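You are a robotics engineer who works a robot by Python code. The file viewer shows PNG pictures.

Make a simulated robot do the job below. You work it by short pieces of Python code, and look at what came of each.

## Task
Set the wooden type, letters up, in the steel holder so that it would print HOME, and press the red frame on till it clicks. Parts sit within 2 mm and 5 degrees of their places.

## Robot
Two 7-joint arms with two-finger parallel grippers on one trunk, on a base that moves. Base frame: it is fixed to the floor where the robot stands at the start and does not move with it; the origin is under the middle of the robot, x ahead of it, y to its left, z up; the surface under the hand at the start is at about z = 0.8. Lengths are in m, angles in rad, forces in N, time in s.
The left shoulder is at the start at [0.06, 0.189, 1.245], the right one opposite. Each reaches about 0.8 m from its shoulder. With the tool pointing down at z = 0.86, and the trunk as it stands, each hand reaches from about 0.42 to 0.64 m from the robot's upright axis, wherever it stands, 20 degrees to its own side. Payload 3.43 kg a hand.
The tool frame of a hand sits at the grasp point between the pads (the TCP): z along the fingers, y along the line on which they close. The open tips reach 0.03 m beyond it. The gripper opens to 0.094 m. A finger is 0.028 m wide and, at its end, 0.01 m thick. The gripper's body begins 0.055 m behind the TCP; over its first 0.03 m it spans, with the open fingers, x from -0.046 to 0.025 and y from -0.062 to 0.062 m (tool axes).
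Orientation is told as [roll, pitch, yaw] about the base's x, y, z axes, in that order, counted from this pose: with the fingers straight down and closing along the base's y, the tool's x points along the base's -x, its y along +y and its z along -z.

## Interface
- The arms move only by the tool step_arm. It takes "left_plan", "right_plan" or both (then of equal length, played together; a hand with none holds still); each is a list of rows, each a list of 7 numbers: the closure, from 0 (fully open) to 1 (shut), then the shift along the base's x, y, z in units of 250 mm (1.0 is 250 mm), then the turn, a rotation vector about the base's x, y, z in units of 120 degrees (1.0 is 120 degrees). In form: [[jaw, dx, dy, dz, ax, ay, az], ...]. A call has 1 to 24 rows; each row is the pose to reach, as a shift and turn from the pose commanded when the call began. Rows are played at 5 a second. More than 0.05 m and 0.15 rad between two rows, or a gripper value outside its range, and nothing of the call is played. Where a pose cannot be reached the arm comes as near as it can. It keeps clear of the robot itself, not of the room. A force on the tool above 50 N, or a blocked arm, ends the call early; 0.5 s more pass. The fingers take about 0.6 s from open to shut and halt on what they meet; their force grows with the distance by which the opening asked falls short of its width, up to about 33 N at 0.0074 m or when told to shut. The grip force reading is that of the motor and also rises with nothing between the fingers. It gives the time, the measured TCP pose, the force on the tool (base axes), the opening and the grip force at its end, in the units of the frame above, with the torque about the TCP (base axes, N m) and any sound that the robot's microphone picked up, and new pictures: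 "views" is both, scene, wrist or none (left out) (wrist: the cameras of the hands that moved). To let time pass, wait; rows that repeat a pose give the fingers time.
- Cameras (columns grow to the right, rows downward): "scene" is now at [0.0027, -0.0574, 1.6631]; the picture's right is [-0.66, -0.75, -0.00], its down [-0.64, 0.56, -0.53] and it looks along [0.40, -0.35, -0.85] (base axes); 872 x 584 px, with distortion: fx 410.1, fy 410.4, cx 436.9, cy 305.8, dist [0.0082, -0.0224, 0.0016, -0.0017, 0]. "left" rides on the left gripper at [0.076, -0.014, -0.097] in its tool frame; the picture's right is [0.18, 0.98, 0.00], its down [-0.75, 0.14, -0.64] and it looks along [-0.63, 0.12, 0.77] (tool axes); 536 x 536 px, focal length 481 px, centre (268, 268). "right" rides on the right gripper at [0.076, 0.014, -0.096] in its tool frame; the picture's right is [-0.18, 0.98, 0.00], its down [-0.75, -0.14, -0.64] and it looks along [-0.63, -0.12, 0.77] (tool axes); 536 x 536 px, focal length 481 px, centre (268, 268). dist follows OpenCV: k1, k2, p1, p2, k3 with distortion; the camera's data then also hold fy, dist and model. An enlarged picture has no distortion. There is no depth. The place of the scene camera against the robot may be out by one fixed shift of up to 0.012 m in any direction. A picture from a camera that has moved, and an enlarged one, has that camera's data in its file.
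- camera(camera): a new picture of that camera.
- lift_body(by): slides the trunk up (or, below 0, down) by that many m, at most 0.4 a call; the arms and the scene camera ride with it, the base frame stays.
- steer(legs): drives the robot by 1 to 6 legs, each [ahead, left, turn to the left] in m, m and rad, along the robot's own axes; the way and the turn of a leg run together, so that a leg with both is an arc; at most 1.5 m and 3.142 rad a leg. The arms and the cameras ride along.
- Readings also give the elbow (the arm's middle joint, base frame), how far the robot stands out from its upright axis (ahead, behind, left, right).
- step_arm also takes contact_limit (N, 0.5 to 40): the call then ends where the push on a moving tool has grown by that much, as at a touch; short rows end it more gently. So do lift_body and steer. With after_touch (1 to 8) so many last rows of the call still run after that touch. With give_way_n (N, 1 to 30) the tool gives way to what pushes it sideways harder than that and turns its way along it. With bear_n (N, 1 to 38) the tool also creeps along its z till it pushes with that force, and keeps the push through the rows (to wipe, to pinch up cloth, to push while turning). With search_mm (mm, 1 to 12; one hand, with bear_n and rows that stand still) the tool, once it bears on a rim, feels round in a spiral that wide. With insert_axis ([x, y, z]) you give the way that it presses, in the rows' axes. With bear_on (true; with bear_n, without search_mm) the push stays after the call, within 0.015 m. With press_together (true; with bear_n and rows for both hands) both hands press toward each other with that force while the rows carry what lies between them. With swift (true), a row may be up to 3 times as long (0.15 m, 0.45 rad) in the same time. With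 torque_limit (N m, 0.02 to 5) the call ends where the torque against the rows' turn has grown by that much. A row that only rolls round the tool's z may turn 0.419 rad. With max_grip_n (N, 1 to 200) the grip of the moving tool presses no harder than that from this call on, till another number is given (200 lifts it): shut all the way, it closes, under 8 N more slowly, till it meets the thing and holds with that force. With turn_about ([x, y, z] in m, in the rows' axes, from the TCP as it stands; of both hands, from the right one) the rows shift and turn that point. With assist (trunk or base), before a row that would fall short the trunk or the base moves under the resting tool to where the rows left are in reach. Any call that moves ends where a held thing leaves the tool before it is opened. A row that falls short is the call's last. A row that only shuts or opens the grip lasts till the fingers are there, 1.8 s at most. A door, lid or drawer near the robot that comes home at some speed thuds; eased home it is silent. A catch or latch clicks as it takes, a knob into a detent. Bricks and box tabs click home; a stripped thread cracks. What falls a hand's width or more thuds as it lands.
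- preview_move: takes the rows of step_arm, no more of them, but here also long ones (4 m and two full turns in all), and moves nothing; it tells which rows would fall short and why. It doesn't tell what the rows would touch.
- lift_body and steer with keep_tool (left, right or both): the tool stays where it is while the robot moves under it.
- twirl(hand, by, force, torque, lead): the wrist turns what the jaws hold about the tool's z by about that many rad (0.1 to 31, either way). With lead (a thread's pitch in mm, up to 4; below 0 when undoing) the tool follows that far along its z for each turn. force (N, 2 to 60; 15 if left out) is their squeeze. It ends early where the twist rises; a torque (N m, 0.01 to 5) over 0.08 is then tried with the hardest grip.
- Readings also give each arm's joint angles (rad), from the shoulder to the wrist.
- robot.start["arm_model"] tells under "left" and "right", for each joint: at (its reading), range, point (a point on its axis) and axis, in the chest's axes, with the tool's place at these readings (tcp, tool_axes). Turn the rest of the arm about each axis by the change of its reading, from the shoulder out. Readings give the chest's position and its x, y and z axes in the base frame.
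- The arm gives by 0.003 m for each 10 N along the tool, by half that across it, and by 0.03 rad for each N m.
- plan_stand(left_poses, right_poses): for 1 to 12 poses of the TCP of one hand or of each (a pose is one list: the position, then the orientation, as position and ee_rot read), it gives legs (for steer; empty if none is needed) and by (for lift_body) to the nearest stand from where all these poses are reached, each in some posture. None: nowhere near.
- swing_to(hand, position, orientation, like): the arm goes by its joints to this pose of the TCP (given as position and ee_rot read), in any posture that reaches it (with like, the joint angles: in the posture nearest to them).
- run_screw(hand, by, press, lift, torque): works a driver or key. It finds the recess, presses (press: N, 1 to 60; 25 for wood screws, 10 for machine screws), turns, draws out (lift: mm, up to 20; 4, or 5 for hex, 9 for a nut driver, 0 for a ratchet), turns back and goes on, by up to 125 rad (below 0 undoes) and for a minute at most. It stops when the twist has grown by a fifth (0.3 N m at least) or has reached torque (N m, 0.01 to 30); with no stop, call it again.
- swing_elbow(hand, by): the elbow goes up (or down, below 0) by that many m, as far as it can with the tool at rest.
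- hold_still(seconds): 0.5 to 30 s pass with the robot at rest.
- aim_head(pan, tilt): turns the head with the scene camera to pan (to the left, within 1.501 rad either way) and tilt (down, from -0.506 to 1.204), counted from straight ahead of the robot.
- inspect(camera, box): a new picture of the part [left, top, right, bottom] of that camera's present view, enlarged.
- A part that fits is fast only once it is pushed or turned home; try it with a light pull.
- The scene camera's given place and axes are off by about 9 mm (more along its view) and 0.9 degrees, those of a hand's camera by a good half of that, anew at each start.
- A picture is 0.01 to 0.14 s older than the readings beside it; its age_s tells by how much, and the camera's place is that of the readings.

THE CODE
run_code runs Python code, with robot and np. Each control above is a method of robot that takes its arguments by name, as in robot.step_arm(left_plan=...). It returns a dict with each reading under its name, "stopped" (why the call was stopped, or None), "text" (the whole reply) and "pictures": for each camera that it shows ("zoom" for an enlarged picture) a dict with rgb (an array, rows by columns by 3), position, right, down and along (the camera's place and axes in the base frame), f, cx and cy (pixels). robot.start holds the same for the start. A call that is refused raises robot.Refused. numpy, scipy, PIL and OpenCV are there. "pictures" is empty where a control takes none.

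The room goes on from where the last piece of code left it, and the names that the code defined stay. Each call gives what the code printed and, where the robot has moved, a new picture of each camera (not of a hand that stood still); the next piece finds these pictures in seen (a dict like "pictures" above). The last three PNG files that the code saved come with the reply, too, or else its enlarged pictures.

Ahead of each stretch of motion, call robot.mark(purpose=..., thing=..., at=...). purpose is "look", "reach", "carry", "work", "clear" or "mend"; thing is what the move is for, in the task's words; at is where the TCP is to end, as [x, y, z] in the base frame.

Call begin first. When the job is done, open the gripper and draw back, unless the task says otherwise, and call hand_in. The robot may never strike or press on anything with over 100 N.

Request:
begin()

```text
The code runs in /workdir/runs/start0.
time: 0.0
left_position: [0.3463, -0.054, 1.0519]
left_ee_rot: [0.001, 0.001, -0.002]
left_contact_force: [0.7, -0.5, 0.1]
left_torque: [-0.02, 0.0, 0.02]
left_finger_gap: 0.0942
left_grip_force: 0.1
left_joint angles: [-0.698, 0.478, 0.295, 1.852, 0.002, 0.517, 0.698]
left_elbow: [0.2218, 0.0545, 1.4744]
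right_position: [0.0688, -0.5472, 1.0384]
right_ee_rot: [0.002, 0.001, 0.0]
right_contact_force: [0.2, 0.1, 0.2]
right_torque: [-0.02, 0.01, 0.02]
right_finger_gap: 0.0941
right_grip_force: 0.1
right_joint angles: [1.55, 0.368, 0.504, 1.791, 0.0, 0.478, -1.55]
right_elbow: [0.0663, -0.3882, 1.4708]
trunk travel left (down, up): [-0.817, 0.173]
robot x, y, heading: [0.0014, 0.0008, -0.005]
stands out: [0.401, 0.259, 0.279, 0.609]
chest position: [0.0006, -0.0032, 1.2461]
chest axes: [[1.0, 0.0, -0.0004], [0.0, 1.0, 0.0018], [0.0004, -0.0018, 1.0]]
head pan, tilt: [-0.719, 1.007]
at 0 s; pictures: scene, right, left
```

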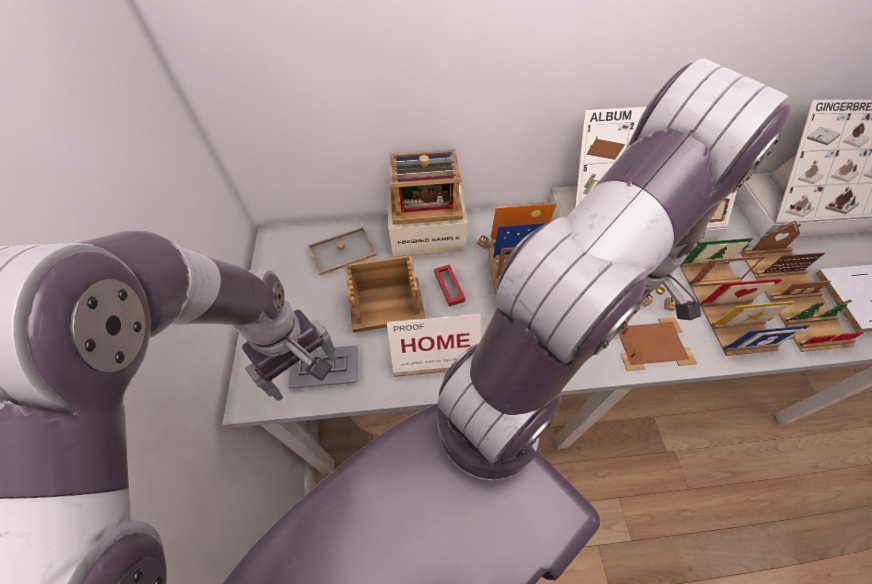

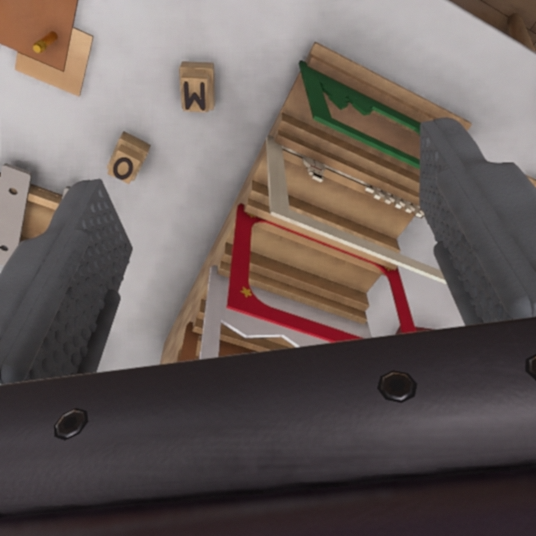

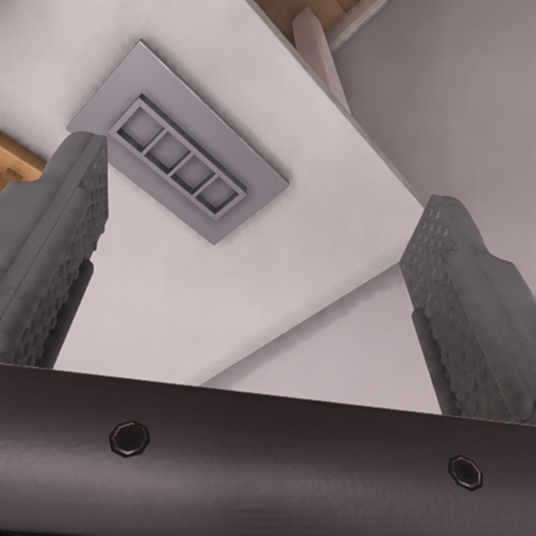

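```python
import cv2, pickle
from PIL import Image
S=robot.start
print(S.keys())
for k,p in S['pictures'].items():
    print(k,{a:b for a,b in p.items() if a!='rgb'})
print(S['arm_model'])
def save(p,name): Image.fromarray(np.asarray(p['rgb']).astype(np.uint8)).save(name)
z1=robot.inspect(camera='scene',box=[270,240,500,400])['pictures']['zoom'];save(z1,'a.png')
z2=robot.inspect(camera='scene',box=[570,220,780,380])['pictures']['zoom'];save(z2,'b.png')
z3=robot.inspect(camera='right',box=[70,30,250,210])['pictures']['zoom'];save(z3,'c.png')
print({a:b for a,b in z1.items() if a!='rgb'}, z1['rgb'].shape)
```

```text
dict_keys(['stopped', 'text', 'time', 'left_position', 'left_ee_rot', 'left_contact_force', 'left_torque', 'left_finger_gap', 'left_grip_force', 'left_joint angles', 'left_elbow', 'right_position', 'right_ee_rot', 'right_contact_force', 'right_torque', 'right_finger_gap', 'right_grip_force', 'right_joint angles', 'right_elbow', 'trunk travel left (down, up)', 'robot x, y, heading', 'stands out', 'chest position', 'chest axes', 'head pan, tilt', 'pictures', 'arm_model'])
scene {'position': array([ 0.0027, -0.0574,  1.6631]), 'right': array([-0.6587, -0.7524, -0.0011]), 'down': array([-0.6363,  0.5579, -0.5328]), 'along': array([ 0.4015, -0.3503, -0.8462]), 'f': 410.1, 'cx': 436.9, 'cy': 305.8, 'fy': 410.4, 'dist': array([ 0.0082, -0.0224,  0.0016, -0.0017,  0.    ]), 'model': 'radial', 'age_s': 0.049}
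right {'position': array([-0.009 , -0.5326,  1.1352]), 'right': array([0.1844, 0.9828, 0.0016]), 'down': array([ 0.7538, -0.1425,  0.6415]), 'along': array([ 0.6307, -0.117 , -0.7672]), 'f': 481.3, 'cx': 268.0, 'cy': 268.0, 'age_s': 0.024}
left {'position': array([ 0.27  , -0.0663,  1.1491]), 'right': array([-1.839e-01,  9.829e-01,  2.000e-04]), 'down': array([0.7546, 0.141 , 0.6409]), 'along': array([ 0.6299,  0.118 , -0.7676]), 'f': 481.3, 'cx': 268.0, 'cy': 268.0, 'age_s': 0.032}
{'left': {'at': [-0.69848, 0.47839, 0.29444, 1.8511, 0.00122, 0.51732, 0.69743], 'range': [[-2.25147, 2.25147], [-0.31416, 2.70526], [-0.45379, 1.65806], [0.03491, 2.56563], [-2.86234, 2.86234], [-2.00713, 0.95993], [-3.00197, 3.00197]], 'point': [[0.0595, 0.1909, -0.0999], [0.0595, 0.1911, 0.0001], [0.1154, 0.1444, 0.1411], [0.2193, 0.0573, 0.2308], [0.2752, 0.0103, 0.1728], [0.345, -0.0486, 0.0131], [0.345, -0.0487, -0.0569]], 'axis': [[-0.0004, 0.0018, 1.0], [0.643, 0.7659, -0.0011], [0.643, 0.7659, -0.0011], [0.643, 0.7659, -0.0011], [-0.3794, 0.3198, 0.8682], [0.6422, 0.7665, -0.0017], [-0.0004, 0.0025, 1.0]], 'slides': [False, False, False, False, False, False, False], 'tcp': [0.3451, -0.0491, -0.1919], 'tool_axes': [[-1.0, 0.0001, -0.0004], [0.0001, 1.0, -0.0025], [0.0004, -0.0025, -1.0]]}, 'right': {'at': [1.55003, 0.36809, 0.50423, 1.79071, 0.0, 0.4777, -1.55003], 'range': [[-2.25147, 2.25147], [-0.31416, 2.70526], [-0.45379, 1.65806], [0.03491, 2.56563], [-2.86234, 2.86234], [-2.00713, 0.95993], [-3.00197, 3.00197]], 'point': [[0.0595, -0.1868, -0.0992], [0.0595, -0.1866, 0.0008], [0.0606, -0.2434, 0.149], [0.0636, -0.3871, 0.2248], [0.0651, -0.4579, 0.1641], [0.0669, -0.5428, 0.001], [0.067, -0.543, -0.069]], 'axis': [[0.0004, -0.0018, -1.0], [0.9998, 0.0208, 0.0004], [0.9998, 0.0208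, 0.0004], [0.9998, 0.0208, 0.0004], [0.0099, -0.462, -0.8868], [0.9998, 0.0209, 0.0003], [0.0004, -0.0026, -1.0]], 'slides': [False, False, False, False, False, False, False], 'tcp': [0.067, -0.5434, -0.204], 'tool_axes': [[-1.0, -0.0001, -0.0004], [-0.0001, 1.0, -0.0026], [0.0004, -0.0026, -1.0]]}}
{'position': array([ 0.0027, -0.0574,  1.6631]), 'right': array([-0.6587, -0.7524, -0.0011]), 'down': array([-0.6363,  0.5579, -0.5328]), 'along': array([ 0.4015, -0.3503, -0.8462]), 'f': 1496.7, 'cx': 624.4, 'cy': 240.3, 'age_s': 0.049} (583, 872, 3)
at 0 s; pictures: a.png, b.png, c.png
```

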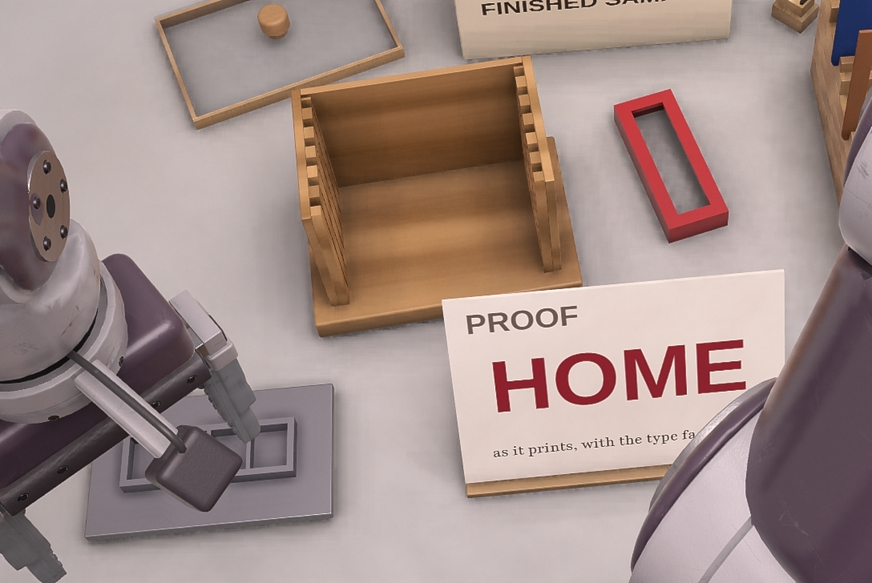

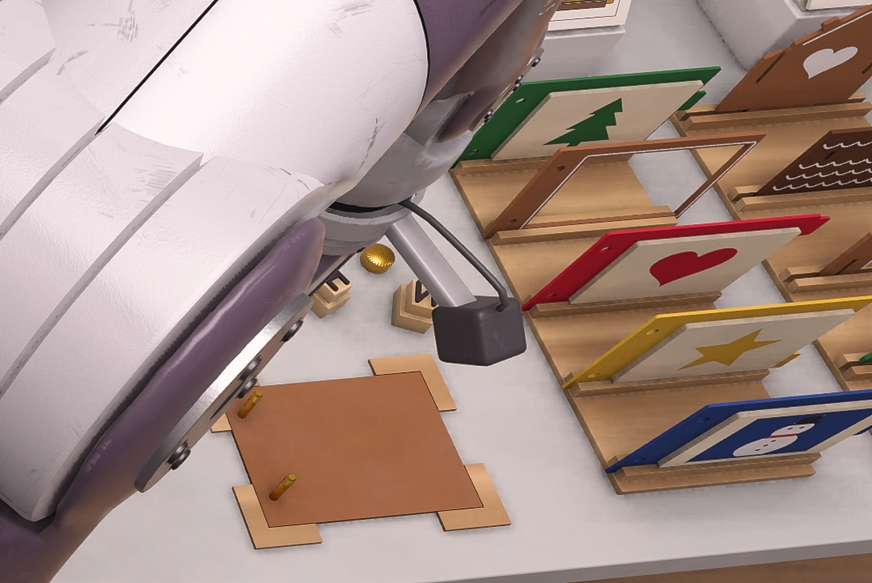

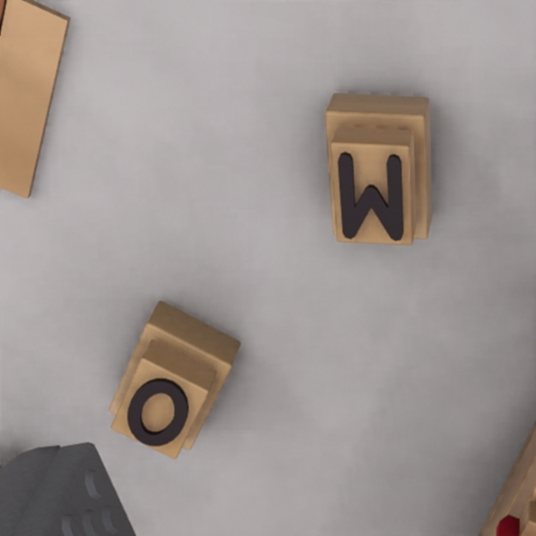

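```python
def ray(p,u,v):
    if 'dist' in p:
        K=np.array([[p['f'],0,p['cx']],[0,p['fy'],p['cy']],[0,0,1]])
        x,y=cv2.undistortPoints(np.array([[[u,v]]],float),K,np.array(p['dist']))[0,0]
    else:
        x=(u-p['cx'])/p['f'];y=(v-p['cy'])/p['f']
    d=np.array(p['along'])+x*np.array(p['right'])+y*np.array(p['down'])
    return np.array(p['position']),d/np.linalg.norm(d)
def onz(p,u,v,z=0.8):
    o,d=ray(p,u,v);return o+d*(z-o[2])/d[2]
def proj(p,X):
    X=np.atleast_2d(X)-np.array(p['position'])
    c=np.stack([X@np.array(p['right']),X@np.array(p['down']),X@np.array(p['along'])],1)
    if 'dist' in p:
        K=np.array([[p['f'],0,p['cx']],[0,p['fy'],p['cy']],[0,0,1]])
        return cv2.projectPoints(c,np.zeros(3),np.zeros(3),K,np.array(p['dist']))[0][:,0]
    return np.stack([p['cx']+p['f']*c[:,0]/c[:,2],p['cy']+p['f']*c[:,1]/c[:,2]],1)
def zoom(cam,box,name=None):
    z=robot.inspect(camera=cam,box=[int(b) for b in box])['pictures']['zoom']
    if name: save(z,name)
    return z
np.set_printoptions(precision=4,suppress=True)
P=S['pictures']
for n,(u,v) in dict(H=(483,241),E=(646,301),N=(668,303),frame=(449,285),holder=(325,364),tl=(224,424),tr=(872,360),bl=(256,226)).items(): print(n,onz(P['scene'],u,v))
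for n,(u,v) in dict(M=(197,85),O=(130,155)).items(): print(n,onz(P['right'],u,v), proj(P['scene'],onz(P['right'],u,v)))
for (u,v) in [(140,40),(289,183),(214,244),(67,129)]: print(onz(P['left'],u,v))
za=zoom('scene',[455,220,515,260],'a.png')
zb=zoom('scene',[625,275,700,325],'b.png')
zc=zoom('scene',[380,310,490,385],'c.png')
```

```text
H [ 0.4873 -0.6499  0.8   ]
E [ 0.0774 -0.819   0.8   ]
N [ 0.0375 -0.8556  0.8   ]
frame [ 0.4392 -0.4797  0.8   ]
holder [ 0.4625 -0.1198  0.8   ]
tl [0.4866 0.1144 0.8   ]
tr [-0.3755 -1.0881  0.8   ]
bl [ 0.9507 -0.206   0.8   ]
M [ 0.096  -0.6015  0.8   ] [[586.0345 347.3942]]
O [ 0.1373 -0.666   0.8   ] [[588.9029 320.1532]]
[ 0.3747 -0.1348  0.8   ]
[ 0.4637 -0.0124  0.8   ]
[ 0.5376 -0.066   0.8   ]
[ 0.4491 -0.1884  0.8   ]
at 0 s; pictures: a.png, b.png, c.png
```

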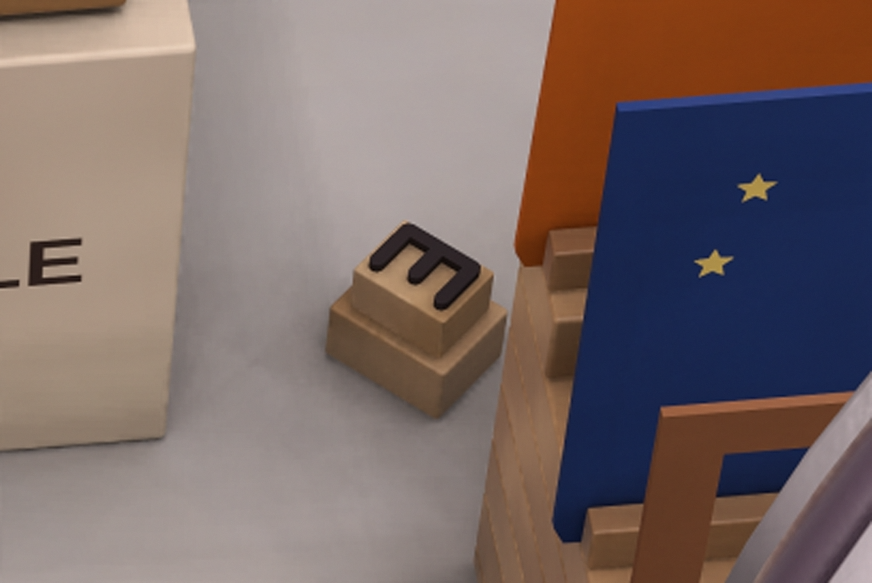

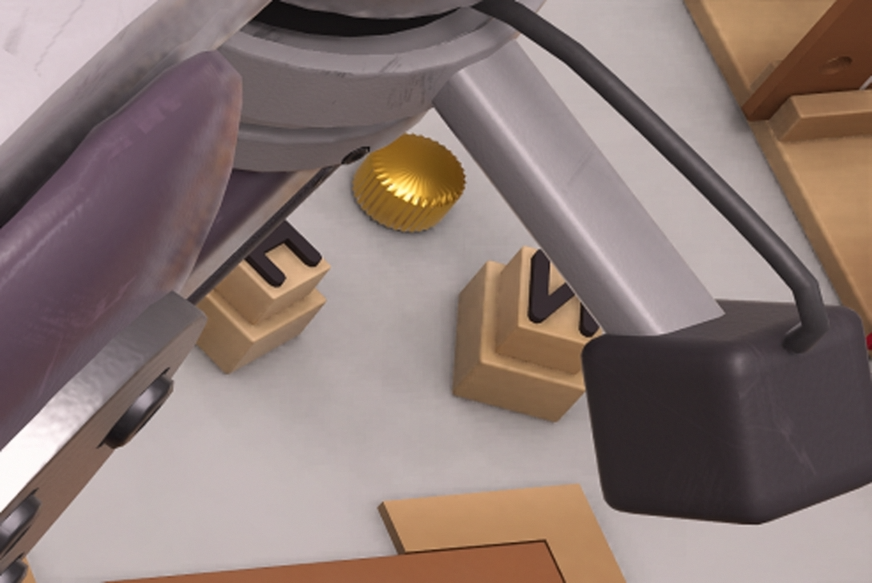

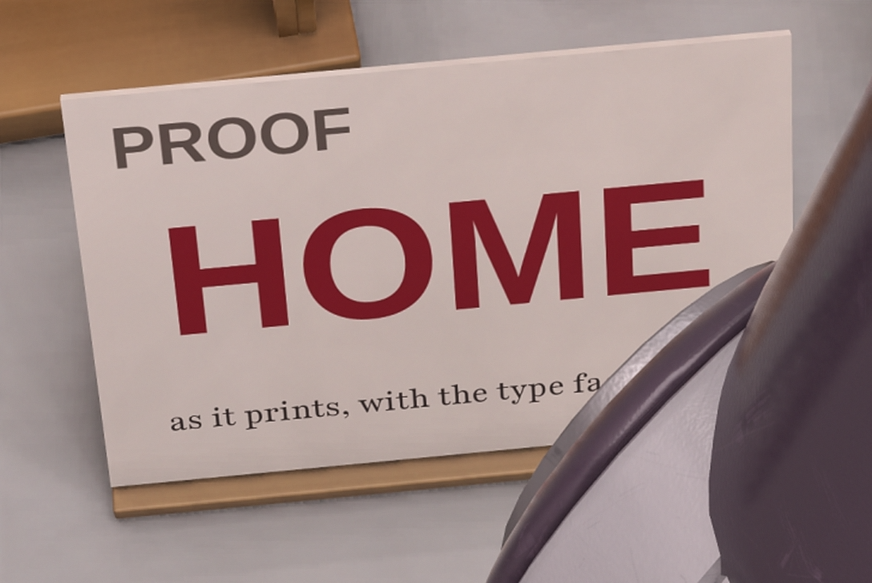

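```python
hz0=zoom('left',[60,25,300,265],'a.png')
hz1=zoom('left',[105,85,255,235],'b.png')
fz0=zoom('scene',[410,258,490,312],'c.png')
```

```text
at 0 s; pictures: a.png, b.png, c.png
```

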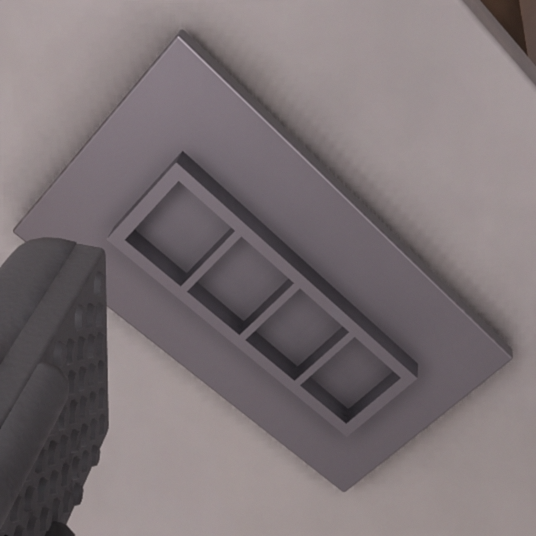

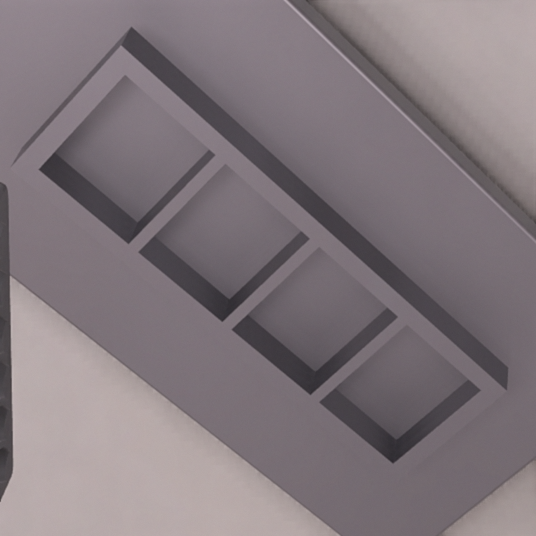

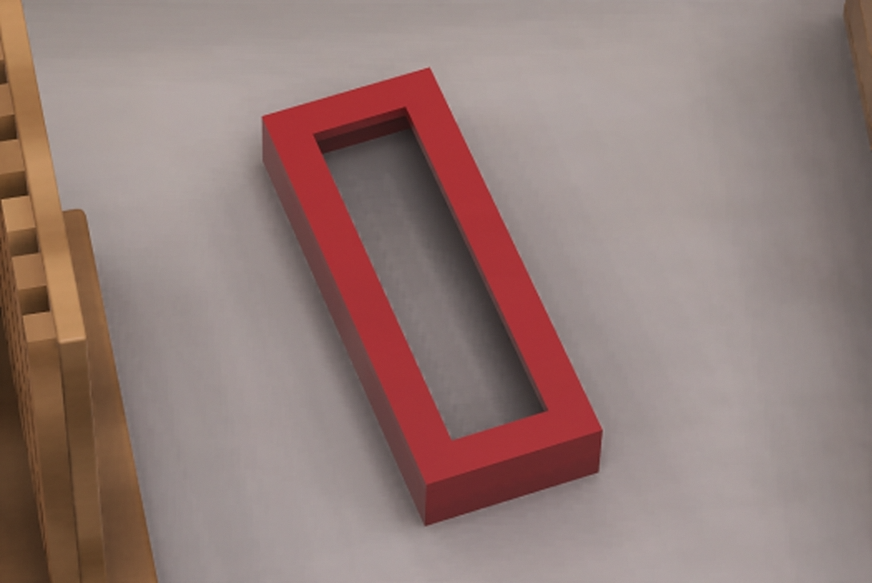

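```python
def height(p,top,bot,zb):
    B=onz(p,*bot,zb);o,d=ray(p,*top)
    t=((B-o)[:2]@d[:2])/(d[:2]@d[:2]);return (o+t*d)[2]-zb
print('plate',height(hz0,(179,36),(182,29),0.8))
print('wall',height(hz1,(122,44),(132,27),0.804),height(hz1,(507,390),(508,368),0.804),height(hz1,(393,463),(396,439),0.804))
zt=0.812
out=np.array([onz(hz1,*q,zt) for q in [(122,44),(507,390),(393,491),(11,166)]]);print(out,np.linalg.norm(out-np.roll(out,1,0),axis=1))
pk=[[(126,75),(215,155),(129,243),(39,169)],[(225,163),(309,238),(223,321),(139,251)],[(319,246),(398,317),(311,395),(232,329)],[(406,324),(481,390),(393,463),(319,402)]]
for q in pk:
    c=np.array([onz(hz1,*a,zt) for a in q]);print(c.mean(0),np.linalg.norm(c-np.roll(c,1,0),axis=1))
d=out[1]-out[0];print(np.degrees(np.arctan2(d[1],d[0])))
print('frame h',height(fz0,(426,484),(425,525),0.8),height(fz0,(602,431),(598,472),0.8))
for q in ([(262,117),(430,68),(602,431),(426,484)],[(313,134),(407,107),(548,410),(452,439)]):
    c=np.array([onz(fz0,*a,0.82) for a in q]);print(c.mean(0),np.linalg.norm(c-np.roll(c,1,0),axis=1)); d=c[1]-c[2];print(np.degrees(np.arctan2(d[1],d[0])))
print('E h',height(za,(441,377),(438,419),0.8))
print('E h2',height(za,(443,322),(441,357),0.814))
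c=np.array([onz(za,*a,0.814) for a in [(331,308),(441,377),(507,311)]]);print(c,np.linalg.norm(c-np.roll(c,1,0),axis=1))
c=np.array([onz(za,*a,0.826) for a in [(353,268),(443,322),(493,272)]]);print(c,np.linalg.norm(c-np.roll(c,1,0),axis=1))
print('M h',height(z3,(327,111),(331,94),0.8),height(z3,(331,143),(336,126),0.814))
c=np.array([onz(z3,*a,0.826) for a in [(331,143),(413,146),(411,245),(335,241)]]);print(c,np.linalg.norm(c-np.roll(c,1,0),axis=1))
c=np.array([onz(z3,*a,0.814) for a in [(327,111),(429,115),(427,238)]]);print(c,np.linalg.norm(c-np.roll(c,1,0),axis=1))
c=np.array([onz(z3,*a,0.826) for a in [(141,359),(210,391),(176,459),(111,428)]]);print(c,np.linalg.norm(c-np.roll(c,1,0),axis=1))
```

```text
plate 0.006365860169134874
wall 0.009378727345241922 0.00964192326039115 0.010180342105869045
[[ 0.4094 -0.1324  0.812 ]
 [ 0.4733 -0.0456  0.812 ]
 [ 0.5055 -0.0678  0.812 ]
 [ 0.4393 -0.1546  0.812 ]] [0.0372 0.1078 0.0391 0.1091]
[ 0.434 -0.131  0.812] [0.0291 0.0228 0.0288 0.0229]
[ 0.449  -0.1105  0.812 ] [0.0288 0.0229 0.0288 0.023 ]
[ 0.4642 -0.0898  0.812 ] [0.029  0.0231 0.0289 0.023 ]
[ 0.4793 -0.0693  0.812 ] [0.029  0.0231 0.029  0.0228]
53.680534659155676
frame h 0.0174601256757827 0.017269733620314698
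[ 0.4332 -0.4746  0.82  ] [0.1104 0.0429 0.1108 0.0427]
-21.459357266129658
[ 0.4333 -0.4749  0.82  ] [0.0921 0.0238 0.0921 0.0234]
-21.549263749112384
E h 0.012412725081934362
E h2 0.010111444210237686
[[ 0.489  -0.6285  0.814 ]
 [ 0.4623 -0.6323  0.814 ]
 [ 0.4658 -0.6538  0.814 ]] [0.0343 0.0269 0.0218]
[[ 0.4866 -0.6307  0.826 ]
 [ 0.4654 -0.6342  0.826 ]
 [ 0.468  -0.6504  0.826 ]] [0.027  0.0215 0.0164]
M h 0.010828987666603451 0.01043641154750341
[[ 0.0818 -0.6047  0.826 ]
 [ 0.0857 -0.5879  0.826 ]
 [ 0.1064 -0.5939  0.826 ]
 [ 0.1024 -0.6102  0.826 ]] [0.0213 0.0173 0.0216 0.0167]
[[ 0.0787 -0.6063  0.814 ]
 [ 0.0836 -0.5849  0.814 ]
 [ 0.11   -0.5923  0.814 ]] [0.0343 0.022  0.0274]
[[ 0.1212 -0.663   0.826 ]
 [ 0.132  -0.6501  0.826 ]
 [ 0.1479 -0.6647  0.826 ]
 [ 0.1369 -0.677   0.826 ]] [0.021  0.0168 0.0216 0.0165]
at 0 s; pictures: none, as the robot has not moved
```

```python
from scipy.spatial.transform import Rotation as Rot
th=np.radians(-35.6)
A=np.array([np.cos(th),np.sin(th),0]);L=np.array([-np.sin(th),np.cos(th),0])
def al(p): return np.array([p@A,p@L,p[2]])
sc=P['scene']
for n,(u,v,z) in dict(leg1=(328,470,0),leg2=(562,446,0),leg3=(780,420,0),wall=(303,485,0),wall2=(318,425,0),tl=(224,424,.8),bl=(256,226,.8),e=(600,392,.8),cardtopL=(387,322,.88),cardbotL=(393,376,.8)).items(): print(n,al(onz(sc,u,v,z)))
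print('card h',height(zc,(62,96),(113,517),0.8))
print('box h',height(z1,(312,207),(318,336),0.8))
poses=[[0.477,-0.641,0.845,0,0,-1.43],[0.477,-0.641,0.97,0,0,-1.43],[0.077,-0.815,0.845,0,0,-1.8],[0.096,-0.6,0.845,0,0,-1.8],[0.137,-0.666,0.845,0,0,-2.3],[0.479,-0.069,0.85,0,0,0.94],[0.434,-0.131,0.85,0,0,0.94],[0.433,-0.475,0.835,0,0,-0.37]]
r=robot.plan_stand(right_poses=poses);print(r['text'])
```

```text
leg1 [0.3822 0.3402 0.    ]
leg2 [ 0.3808 -0.5731  0.    ]
leg3 [ 0.39   -1.4974  0.    ]
wall [0.3379 0.4312 0.    ]
wall2 [0.5592 0.3881 0.    ]
tl [0.3291 0.3762 0.8   ]
bl [0.8929 0.386  0.8   ]
e [ 0.3192 -0.4322  0.8   ]
cardtopL [0.4954 0.021  0.88  ]
cardbotL [0.4013 0.0189 0.8   ]
card h 0.23891713913463408
box h 0.1415024965172702
legs: [[-0.075, -0.225, 0.0], [0.0, 0.0, 0.524]]
by: -0.1
at 0 s; pictures: scene
```

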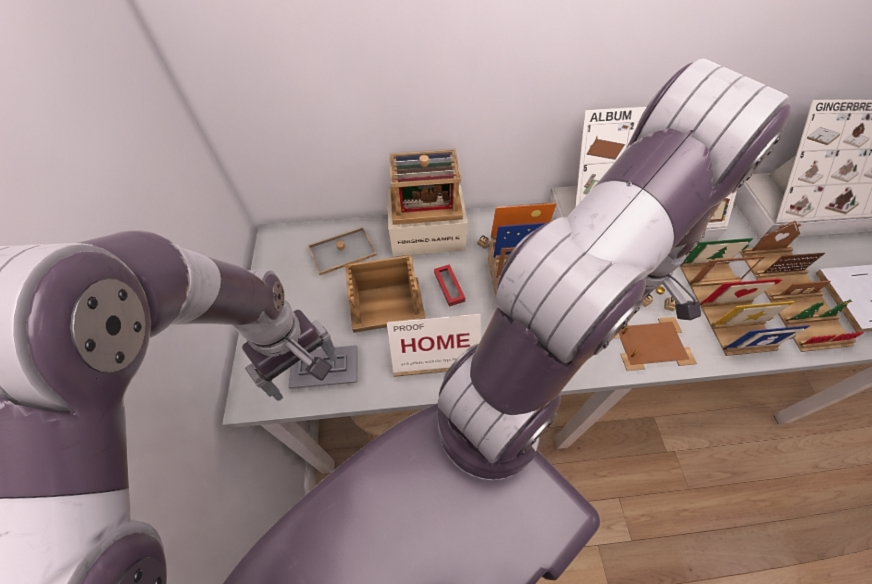

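```python
s0a=zoom('scene',[370,140,570,290],'a.png')
s0b=zoom('scene',[220,290,380,410],'b.png')
s0c=zoom('scene',[430,170,540,270],'c.png')
def fk(hand,q):
    m=S['arm_model'][hand];T=np.eye(4);pts=[]
    for i in range(7):
        ax=np.array(m['axis'][i]);ax=ax/np.linalg.norm(ax);p=np.array(m['point'][i])
        pts.append(T[:3,:3]@p+T[:3,3])
        R=Rot.from_rotvec(ax*(q[i]-m['at'][i])).as_matrix();M=np.eye(4);M[:3,:3]=R;M[:3,3]=p-R@p;T=T@M
    return T[:3,:3]@np.array(m['tcp'])+T[:3,3],T[:3,:3]@np.array(m['tool_axes']).T,np.array(pts)
R0=np.diag([-1.,1,-1])
def Rt(rpy): return Rot.from_euler('xyz',rpy).as_matrix()@R0
from scipy.optimize import least_squares
def ik(hand,pos,rpy,base,zc_,q0=None):
    m=S['arm_model'][hand];Rb=Rot.from_euler('z',base[2]).as_matrix()
    p=Rb.T@(np.array(pos)-np.array([base[0],base[1],zc_]));R=Rb.T@Rt(rpy)
    rg=np.array(m['range']).copy();rg[6]=[-9,9]
    def f(q):
        t,Rr,_=fk(hand,q);return np.r_[t-p,0.3*Rot.from_matrix(Rr@R.T).as_rotvec()]
    s=least_squares(f,m['at'] if q0 is None else q0,bounds=(rg[:,0]+.02,rg[:,1]-.02));return s.x,np.linalg.norm(s.fun)
for base,zc_ in [((-0.075,-0.225,0.524),1.146),((-0.075,-0.225,0.524),1.246),((-0.05,-0.19,0.35),1.2),((-0.05,-0.19,0.35),1.246)]:
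    print(base,zc_,al(np.array(base)))
    for p in poses:
        q,e=ik('right',p[:3],p[3:],base,zc_);print('  ',p,q.round(2),round(e,4))
```

```text
(-0.075, -0.225, 0.524) 1.146 [ 0.07   -0.2266  0.524 ]
   [0.477, -0.641, 0.845, 0, 0, -1.43] [1.13 0.94 0.51 0.97 0.   0.73 0.82] 0.0
   [0.477, -0.641, 0.97, 0, 0, -1.43] [1.13 0.76 0.25 1.22 0.   0.9  0.82] 0.0
   [0.077, -0.815, 0.845, 0, 0, -1.8] [ 2.08  0.9   0.36  1.33 -0.    0.56  0.25] 0.0
   [0.096, -0.6, 0.845, 0, 0, -1.8] [ 1.99  0.41  0.76  2.02  0.02 -0.05  0.31] 0.0
   [0.137, -0.666, 0.845, 0, 0, -2.3] [ 1.88  0.57  0.58  1.85 -0.01  0.14  0.95] 0.0
   [0.479, -0.069, 0.85, 0, 0, 0.94] [-0.09  1.17 -0.04  1.34  0.    0.67 -0.33] 0.0
   [0.434, -0.131, 0.85, 0, 0, 0.94] [-0.03  0.66  0.71  1.23  0.    0.54 -0.39] 0.0
   [0.433, -0.475, 0.835, 0, 0, -0.37] [0.84 0.56 0.83 1.36 0.   0.39 0.05] 0.0
(-0.075, -0.225, 0.524) 1.246 [ 0.07   -0.2266  0.524 ]
   [0.477, -0.641, 0.845, 0, 0, -1.43] [ 1.13  1.52 -0.18  1.23  0.    0.57  0.82] 0.0
   [0.477, -0.641, 0.97, 0, 0, -1.43] [1.13 0.77 0.82 0.69 0.   0.87 0.82] 0.0
   [0.077, -0.815, 0.845, 0, 0, -1.8] [ 2.08  1.19  0.35  1.15 -0.    0.46  0.25] 0.0
   [0.096, -0.6, 0.845, 0, 0, -1.8] [ 1.99  0.82  0.75  1.81  0.   -0.24  0.33] 0.0
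   [0.137, -0.666, 0.845, 0, 0, -2.3] [ 1.88  0.88  0.64  1.62  0.34 -0.    0.6 ] 0.0
   [0.479, -0.069, 0.85, 0, 0, 0.94] [-0.09  1.25  0.44  0.78  0.    0.67 -0.33] 0.0
   [0.434, -0.131, 0.85, 0, 0, 0.94] [-0.03  1.13  0.33  1.34  0.01  0.34 -0.39] 0.0
   [0.433, -0.475, 0.835, 0, 0, -0.37] [0.84 1.06 0.44 1.46 0.   0.18 0.05] 0.0
(-0.05, -0.19, 0.35) 1.2 [ 0.0699 -0.1836  0.35  ]
   [0.477, -0.641, 0.845, 0, 0, -1.43] [ 0.98  1.52 -0.4   1.4   0.    0.63  0.8 ] 0.0
   [0.477, -0.641, 0.97, 0, 0, -1.43] [0.98 0.74 0.64 0.86 0.   0.91 0.8 ] 0.0
   [0.077, -0.815, 0.845, 0, 0, -1.8] [ 1.91  1.09  0.33  1.19 -0.    0.53  0.25] 0.0
   [0.096, -0.6, 0.845, 0, 0, -1.8] [ 1.82  0.7   0.66  1.94  0.01 -0.16  0.32] 0.0
   [0.137, -0.666, 0.845, 0, 0, -2.3] [ 1.72  0.79  0.55  1.74 -0.01  0.07  0.94] 0.0
   [0.479, -0.069, 0.85, 0, 0, 0.94] [-0.24  1.31 -0.08  1.32  0.    0.59 -0.35] 0.0
   [0.434, -0.131, 0.85, 0, 0, 0.94] [-0.18  0.61  1.6   0.09  0.    0.84 -0.41] 0.0
   [0.433, -0.475, 0.835, 0, 0, -0.37] [0.69 0.89 0.5  1.5  0.   0.25 0.02] 0.0
(-0.05, -0.19, 0.35) 1.246 [ 0.0699 -0.1836  0.35  ]
   [0.477, -0.641, 0.845, 0, 0, -1.43] [0.98 1.42 0.08 1.03 0.   0.62 0.8 ] 0.0
   [0.477, -0.641, 0.97, 0, 0, -1.43] [0.98 0.88 0.56 0.9  0.   0.81 0.8 ] 0.0
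   [0.077, -0.815, 0.845, 0, 0, -1.8] [ 1.91  1.22  0.33  1.09 -0.    0.51  0.25] 0.0
   [0.096, -0.6, 0.845, 0, 0, -1.8] [ 1.82  0.82  0.75  1.77  0.   -0.19  0.33] 0.0
   [0.137, -0.666, 0.845, 0, 0, -2.3] [1.72 0.93 0.57 1.63 0.35 0.01 0.58] 0.0021
   [0.479, -0.069, 0.85, 0, 0, 0.94] [-0.24  1.28  0.3   0.96  0.    0.61 -0.35] 0.0
   [0.434, -0.131, 0.85, 0, 0, 0.94] [-0.18  1.39 -0.23  1.7   0.01  0.27 -0.41] 0.0
   [0.433, -0.475, 0.835, 0, 0, -0.37] [0.69 0.97 0.65 1.29 0.   0.24 0.02] 0.0
at 0 s; pictures: a.png, b.png, c.png
```

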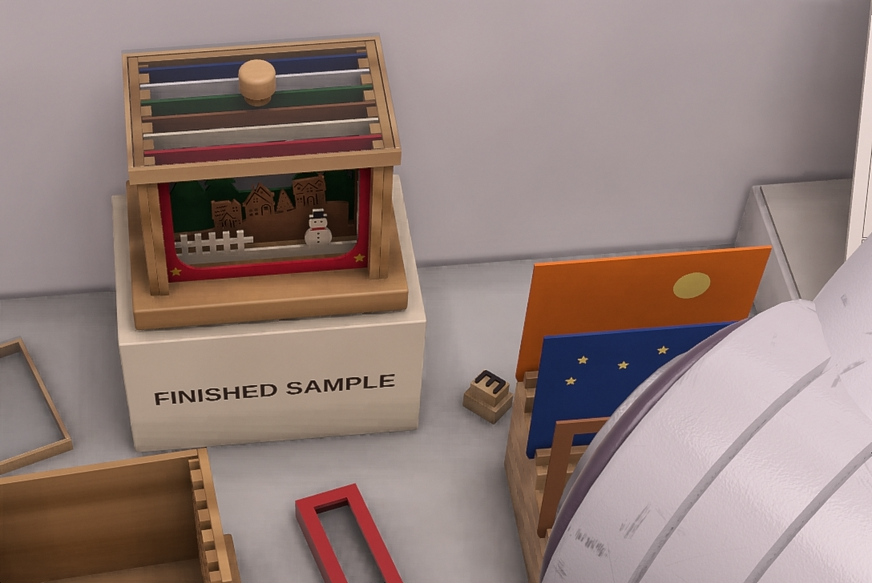

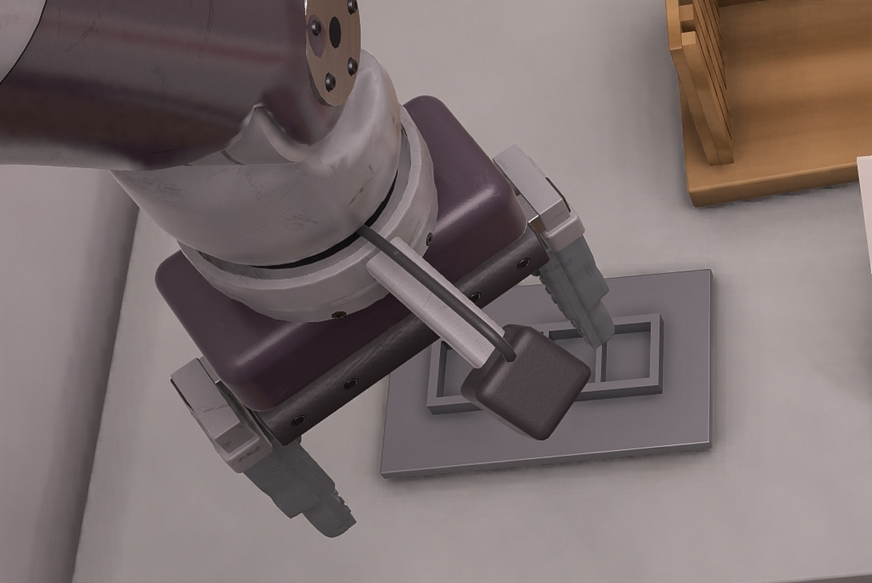

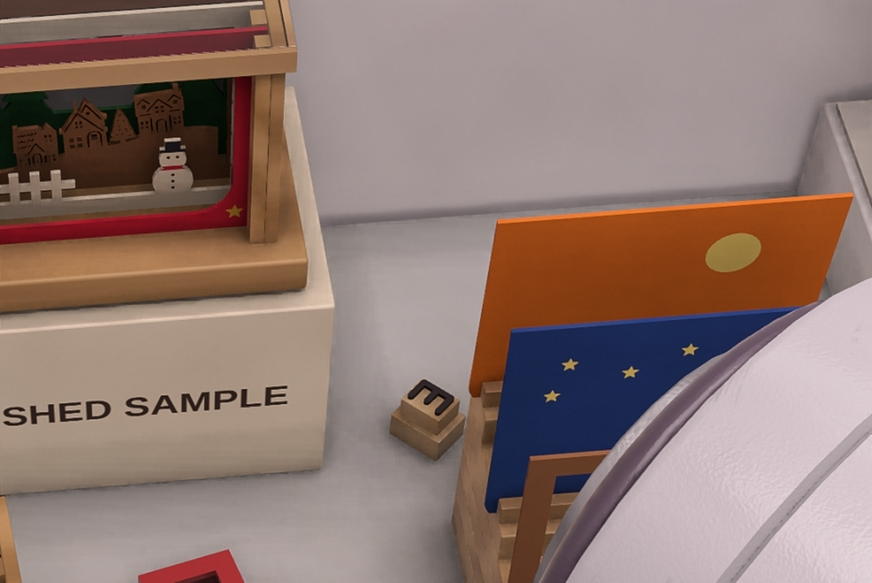

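```python
print('ped FR',al(onz(s0a,419,428)),'FL',al(onz(s0a,137,451)),height(s0a,(425,320),(419,428),.8),height(s0a,(119,343),(137,451),.8))
hp=0.8+height(s0a,(425,320),(419,428),.8)
print('ped BR',al(onz(s0a,399,176,hp)))
print('base FR',al(onz(s0a,408,308,hp)))
print('side',al(onz(s0a,388,278,hp+.012)),height(s0a,(393,163),(388,278),hp+.012))
print('lid',al(onz(s0a,401,149,1.0)),al(onz(s0a,378,34,1.0)))
print('rack BL',al(onz(s0c,452,520)),height(s0c,(470,400),(452,520),.8))
for z in (0.86,0.88): print('orange',al(onz(s0c,470,392,z)),height(s0c,(498,222),(470,392),z),al(onz(s0c,852,195,z+.09)))
print('E',al(onz(za,424,266,.823)))
print('shelf',al(onz(s0c,797,192,.8)),height(s0c,(826,103),(797,192),.8))
print('card',[al(onz(zc,62,96,z)) for z in (.86,.88,.9,.92)],[al(onz(zc,790,32,z)) for z in (.86,.88,.9,.92)],al(onz(zc,111,486,.808)))
print('theatre',al(onz(z1,583,303,.8)),al(onz(z1,318,336,.8)),al(onz(z1,560,268,.812)),height(z1,(553,180),(560,268),.812))
```

```text
ped FR [ 0.7474 -0.1932  0.8   ] FL [0.7462 0.0044 0.8   ] 0.10705843459971154 0.1084498436976038
ped BR [ 0.8831 -0.1915  0.9071]
base FR [ 0.7594 -0.1813  0.9071]
side [ 0.7754 -0.1698  0.9191] 0.09414613906553304
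lid [ 0.8026 -0.1778  1.    ] [ 0.9129 -0.1771  1.    ]
rack BL [ 0.7102 -0.2475  0.8   ] 0.08200340274883144
orange [ 0.734  -0.2533  0.86  ] 0.10276499374391634 [ 0.7477 -0.4072  0.95  ]
orange [ 0.7166 -0.2481  0.88  ] 0.10020578583098116 [ 0.7277 -0.3971  0.97  ]
E [ 0.7646 -0.2441  0.823 ]
shelf [ 0.9023 -0.4562  0.8   ] 0.058359276938073634
card [array([0.5063, 0.0227, 0.86  ]), array([0.4945, 0.021 , 0.88  ]), array([0.4828, 0.0193, 0.9   ]), array([0.4711, 0.0176, 0.92  ])] [array([ 0.507 , -0.1906,  0.86  ]), array([ 0.4952, -0.187 ,  0.88  ]), array([ 0.4835, -0.1834,  0.9   ]), array([ 0.4717, -0.1797,  0.92  ])] [0.4061 0.0173 0.808 ]
theatre [ 0.5303 -0.0651  0.8   ] [0.5226 0.1098 0.8   ] [ 0.5516 -0.0518  0.812 ] 0.10315998364972323
at 0 s; pictures: none, as the robot has not moved
```

```python
def W(a,l,z): return a*A+l*L+np.array([0,0,z])
print(Rt([0,0.2,0])[:,2])
for tilt in (0.2,0.35):
    poses=[[0.478,-0.647,0.845,0,tilt,-1.43],[0.478,-0.647,1.03,0,tilt,-1.43],[0.077,-0.815,0.845,0,0,-1.8],[0.096,-0.6,0.845,0,0,-1.8],[0.479,-0.075,0.85,0,tilt,-2.2],[0.434,-0.131,0.85,0,0,-2.2]]
    r=robot.plan_stand(right_poses=poses);print(r['text'])
poses[0][4]=poses[1][4]=poses[4][4]=0.2
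for base,zc_ in [((-0.05,-0.19,0.35),1.17),((-0.05,-0.19,0.35),1.246),((-0.03,-0.195,0.35),1.246)]:
    print(base,zc_,al(np.array(base)))
    for p in poses:
        q,e=ik('right',p[:3],p[3:],base,zc_,[.5,1,.4,1.2,0,.5,1.5]);print('  ',p,q.round(2),round(e,4))
    print(ik('left',W(.16,.2,1.05),[0,0,-0.85],base,zc_))
# gripper outline from the scene picture
tl=np.array(S['left_position'])
for n,(u,v,dz) in dict(bl=(155,272,.095),br=(432,95,.095),fl=(255,410,.085),fr=(525,222,.085),cl=(172,378,.065),cr=(517,146,.065),camA=(545,438,.11),camB=(592,372,.11),camC=(462,390,.11),wl=(112,172,.15),wr=(400,95,.13)).items(): print(n,onz(s0b,u,v,tl[2]+dz)-tl)
```

```text
[-0.1987  0.     -0.9801]
legs: [[-0.075, -0.3, 0.0], [0.0, 0.0, 0.524]]
by: 0.0
legs: [[-0.075, -0.3, 0.0], [0.0, 0.0, 0.524]]
by: 0.0
(-0.05, -0.19, 0.35) 1.17 [ 0.0699 -0.1836  0.35  ]
   [0.478, -0.647, 0.845, 0, 0.2, -1.43] [ 1.04  1.45 -0.22  1.12  0.17  0.94  0.63] 0.0019
   [0.478, -0.647, 1.03, 0, 0.2, -1.43] [ 1.04  0.95 -0.22  1.51  0.16  0.94  0.65] 0.0425
   [0.077, -0.815, 0.845, 0, 0, -1.8] [ 1.91  0.82  0.78  0.86 -0.    0.68  0.25] 0.0
   [0.096, -0.6, 0.845, 0, 0, -1.8] [ 1.82 -0.09  1.64  1.3  -0.    0.3   0.33] 0.0
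   [0.479, -0.075, 0.85, 0, 0.2, -2.2] [-0.2   0.92  0.43  1.28  0.23  0.34  2.54] 0.0
   [0.434, -0.131, 0.85, 0, 0, -2.2] [-0.18  0.83  0.47  1.42  0.    0.42  2.73] 0.0
(array([-0.1583,  0.5385, -0.4306,  2.4449, -0.003 ,  0.5896, -1.0392]), np.float64(3.413168463531171e-08))
(-0.05, -0.19, 0.35) 1.246 [ 0.0699 -0.1836  0.35  ]
   [0.478, -0.647, 0.845, 0, 0.2, -1.43] [ 1.04  1.68 -0.22  0.89  0.17  0.94  0.63] 0.0014
   [0.478, -0.647, 1.03, 0, 0.2, -1.43] [ 1.04  1.14 -0.22  1.38  0.16  0.94  0.64] 0.0199
   [0.077, -0.815, 0.845, 0, 0, -1.8] [ 1.91  1.06  1.17  0.05 -0.    0.86  0.24] 0.0
   [0.096, -0.6, 0.845, 0, 0, -1.8] [ 1.82  0.95  0.53  1.92  0.   -0.25  0.33] 0.0
   [0.479, -0.075, 0.85, 0, 0.2, -2.2] [-0.2   1.15  0.4   1.15  0.29  0.27  2.48] 0.0
   [0.434, -0.131, 0.85, 0, 0, -2.2] [-0.18  1.06  0.46  1.28  0.01  0.34  2.73] 0.0
(array([-0.1579,  0.2605,  0.4984,  1.9853, -0.0043,  0.3982, -1.0381]), np.float64(4.705503457355135e-10))
(-0.03, -0.195, 0.35) 1.246 [ 0.0891 -0.176   0.35  ]
   [0.478, -0.647, 0.845, 0, 0.2, -1.43] [ 1.06  1.64 -0.27  1.08  0.18  0.84  0.59] 0.0
   [0.478, -0.647, 1.03, 0, 0.2, -1.43] [ 1.06  1.11 -0.22  1.44  0.16  0.94  0.62] 0.0105
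   [0.077, -0.815, 0.845, 0, 0, -1.8] [ 1.95  1.33  0.08  1.29 -0.    0.45  0.2 ] 0.0
   [0.096, -0.6, 0.845, 0, 0, -1.8] [ 1.9   0.94  0.54  1.93  0.   -0.27  0.25] 0.0
   [0.479, -0.075, 0.85, 0, 0.2, -2.2] [-0.24  1.11  0.44  1.2   0.33  0.22  2.47] 0.0
   [0.434, -0.131, 0.85, 0, 0, -2.2] [-0.22  1.02  0.49  1.33  0.01  0.3   2.76] 0.0
(array([-0.1281,  0.2899,  0.3942,  2.126 , -0.0051,  0.3322, -1.0669]), np.float64(4.0447004980128855e-08))
bl [0.0311 0.0313 0.095 ]
br [ 0.0306 -0.0602  0.095 ]
fl [-0.0201  0.0311  0.085 ]
fr [-0.0191 -0.0588  0.085 ]
cl [0.0175 0.0459 0.065 ]
cr [ 0.0181 -0.0738  0.065 ]
camA [-0.0936 -0.0248  0.11  ]
camB [-0.0858 -0.0448  0.11  ]
camC [-0.0671 -0.0155  0.11  ]
wl [0.0258 0.0223 0.15  ]
wr [ 0.0112 -0.0495  0.13  ]
at 0 s; pictures: scene
```

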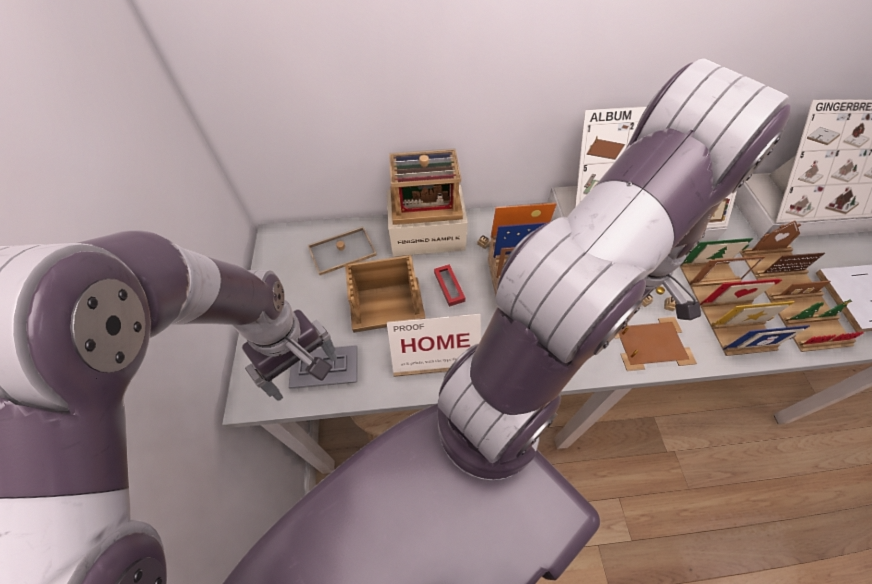

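```python
robot.mark(purpose="reach",thing="wooden type",at=[0.255,-0.675,1.04])
r=robot.steer(legs=[[-0.03,-0.185,0.35]])
print(r['text']);last=r
```

```text
time: 5.9
left_position: [0.3447, -0.109, 1.0524]
left_ee_rot: [0.0, -0.001, 0.317]
left_contact_force: [0.5, 0.3, 0.6]
left_torque: [0.01, -0.01, 0.01]
left_finger_gap: 0.0942
left_grip_force: 0.0
left_joint angles: [-0.698, 0.48, 0.295, 1.85, 0.0, 0.518, 0.698]
left_elbow: [0.1937, -0.0459, 1.4752]
right_position: [0.2352, -0.6669, 1.0376]
right_ee_rot: [0.002, -0.001, 0.319]
right_contact_force: [-0.9, -0.3, -0.1]
right_torque: [-0.01, 0.03, 0.0]
right_finger_gap: 0.0941
right_grip_force: 0.0
right_joint angles: [1.55, 0.368, 0.504, 1.791, -0.002, 0.478, -1.55]
right_elbow: [0.1809, -0.5163, 1.4694]
trunk travel left (down, up): [-0.817, 0.173]
robot x, y, heading: [0.0003, -0.1654, 0.32]
stands out: [0.401, 0.262, 0.279, 0.609]
chest position: [0.0007, -0.1684, 1.2448]
chest axes: [[0.9494, 0.3142, -0.0004], [-0.3142, 0.9494, 0.0018], [0.0009, -0.0016, 1.0]]
head pan, tilt: [-0.719, 1.007]
stops so far: 1
stopped in leg 1: the robot was blocked (the scanner: something stands in the base's way); the commanded pose is now the measured one
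at 6 s; pictures: scene, right, left
```

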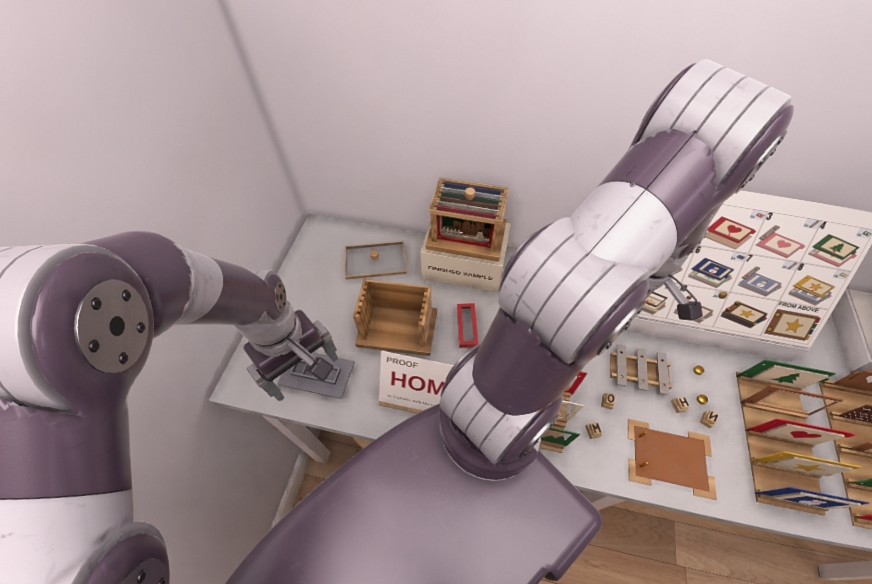

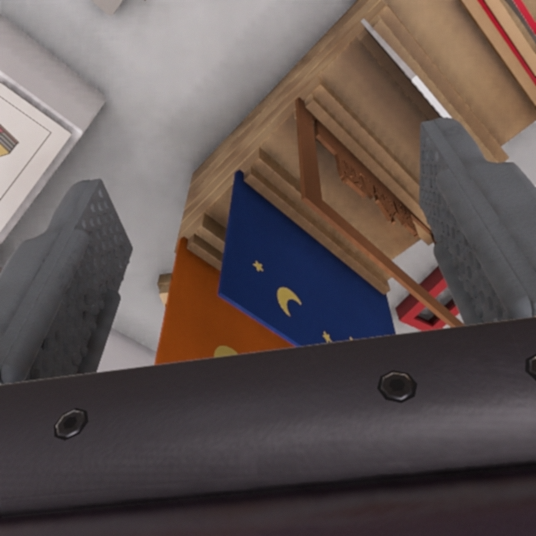

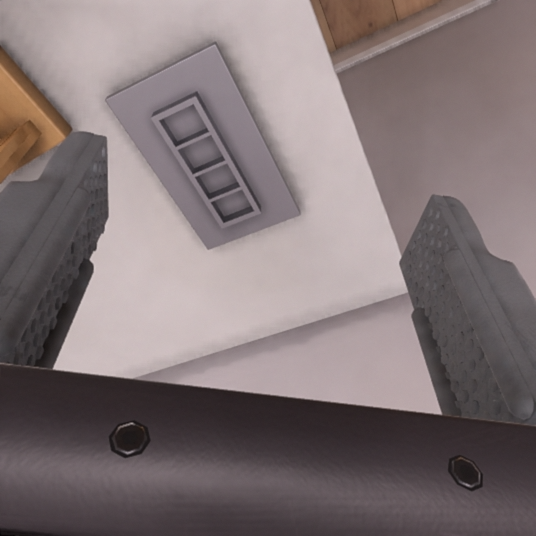

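```python
P1=dict(seen)
s1a=zoom('scene',[660,380,730,436],'a.png')
s1b=zoom('scene',[570,385,640,445],'b.png')
s1c=zoom('scene',[430,298,510,352])
s1d=zoom('scene',[400,165,540,305])
s1e=zoom('scene',[560,300,860,520],'c.png')
hz2=zoom('left',[130,85,280,235])
print('H',al(onz(P1['scene'],682,402,.823)),'W',al(onz(P1['scene'],711,416,.823)))
print('M',onz(P1['scene'],593,428,.823),'O',onz(P1['scene'],609,398,.823))
print('M',onz(z3,372,195,.823),'O',onz(z3,158,411,.823))
```

```text
H [ 0.5415 -0.6093  0.823 ] W [ 0.5235 -0.6661  0.823 ]
M [ 0.1134 -0.6054  0.823 ] O [ 0.1533 -0.6731  0.823 ]
M [ 0.0951 -0.5999  0.823 ] O [ 0.1361 -0.6654  0.823 ]
at 6 s; pictures: a.png, b.png, c.png
```

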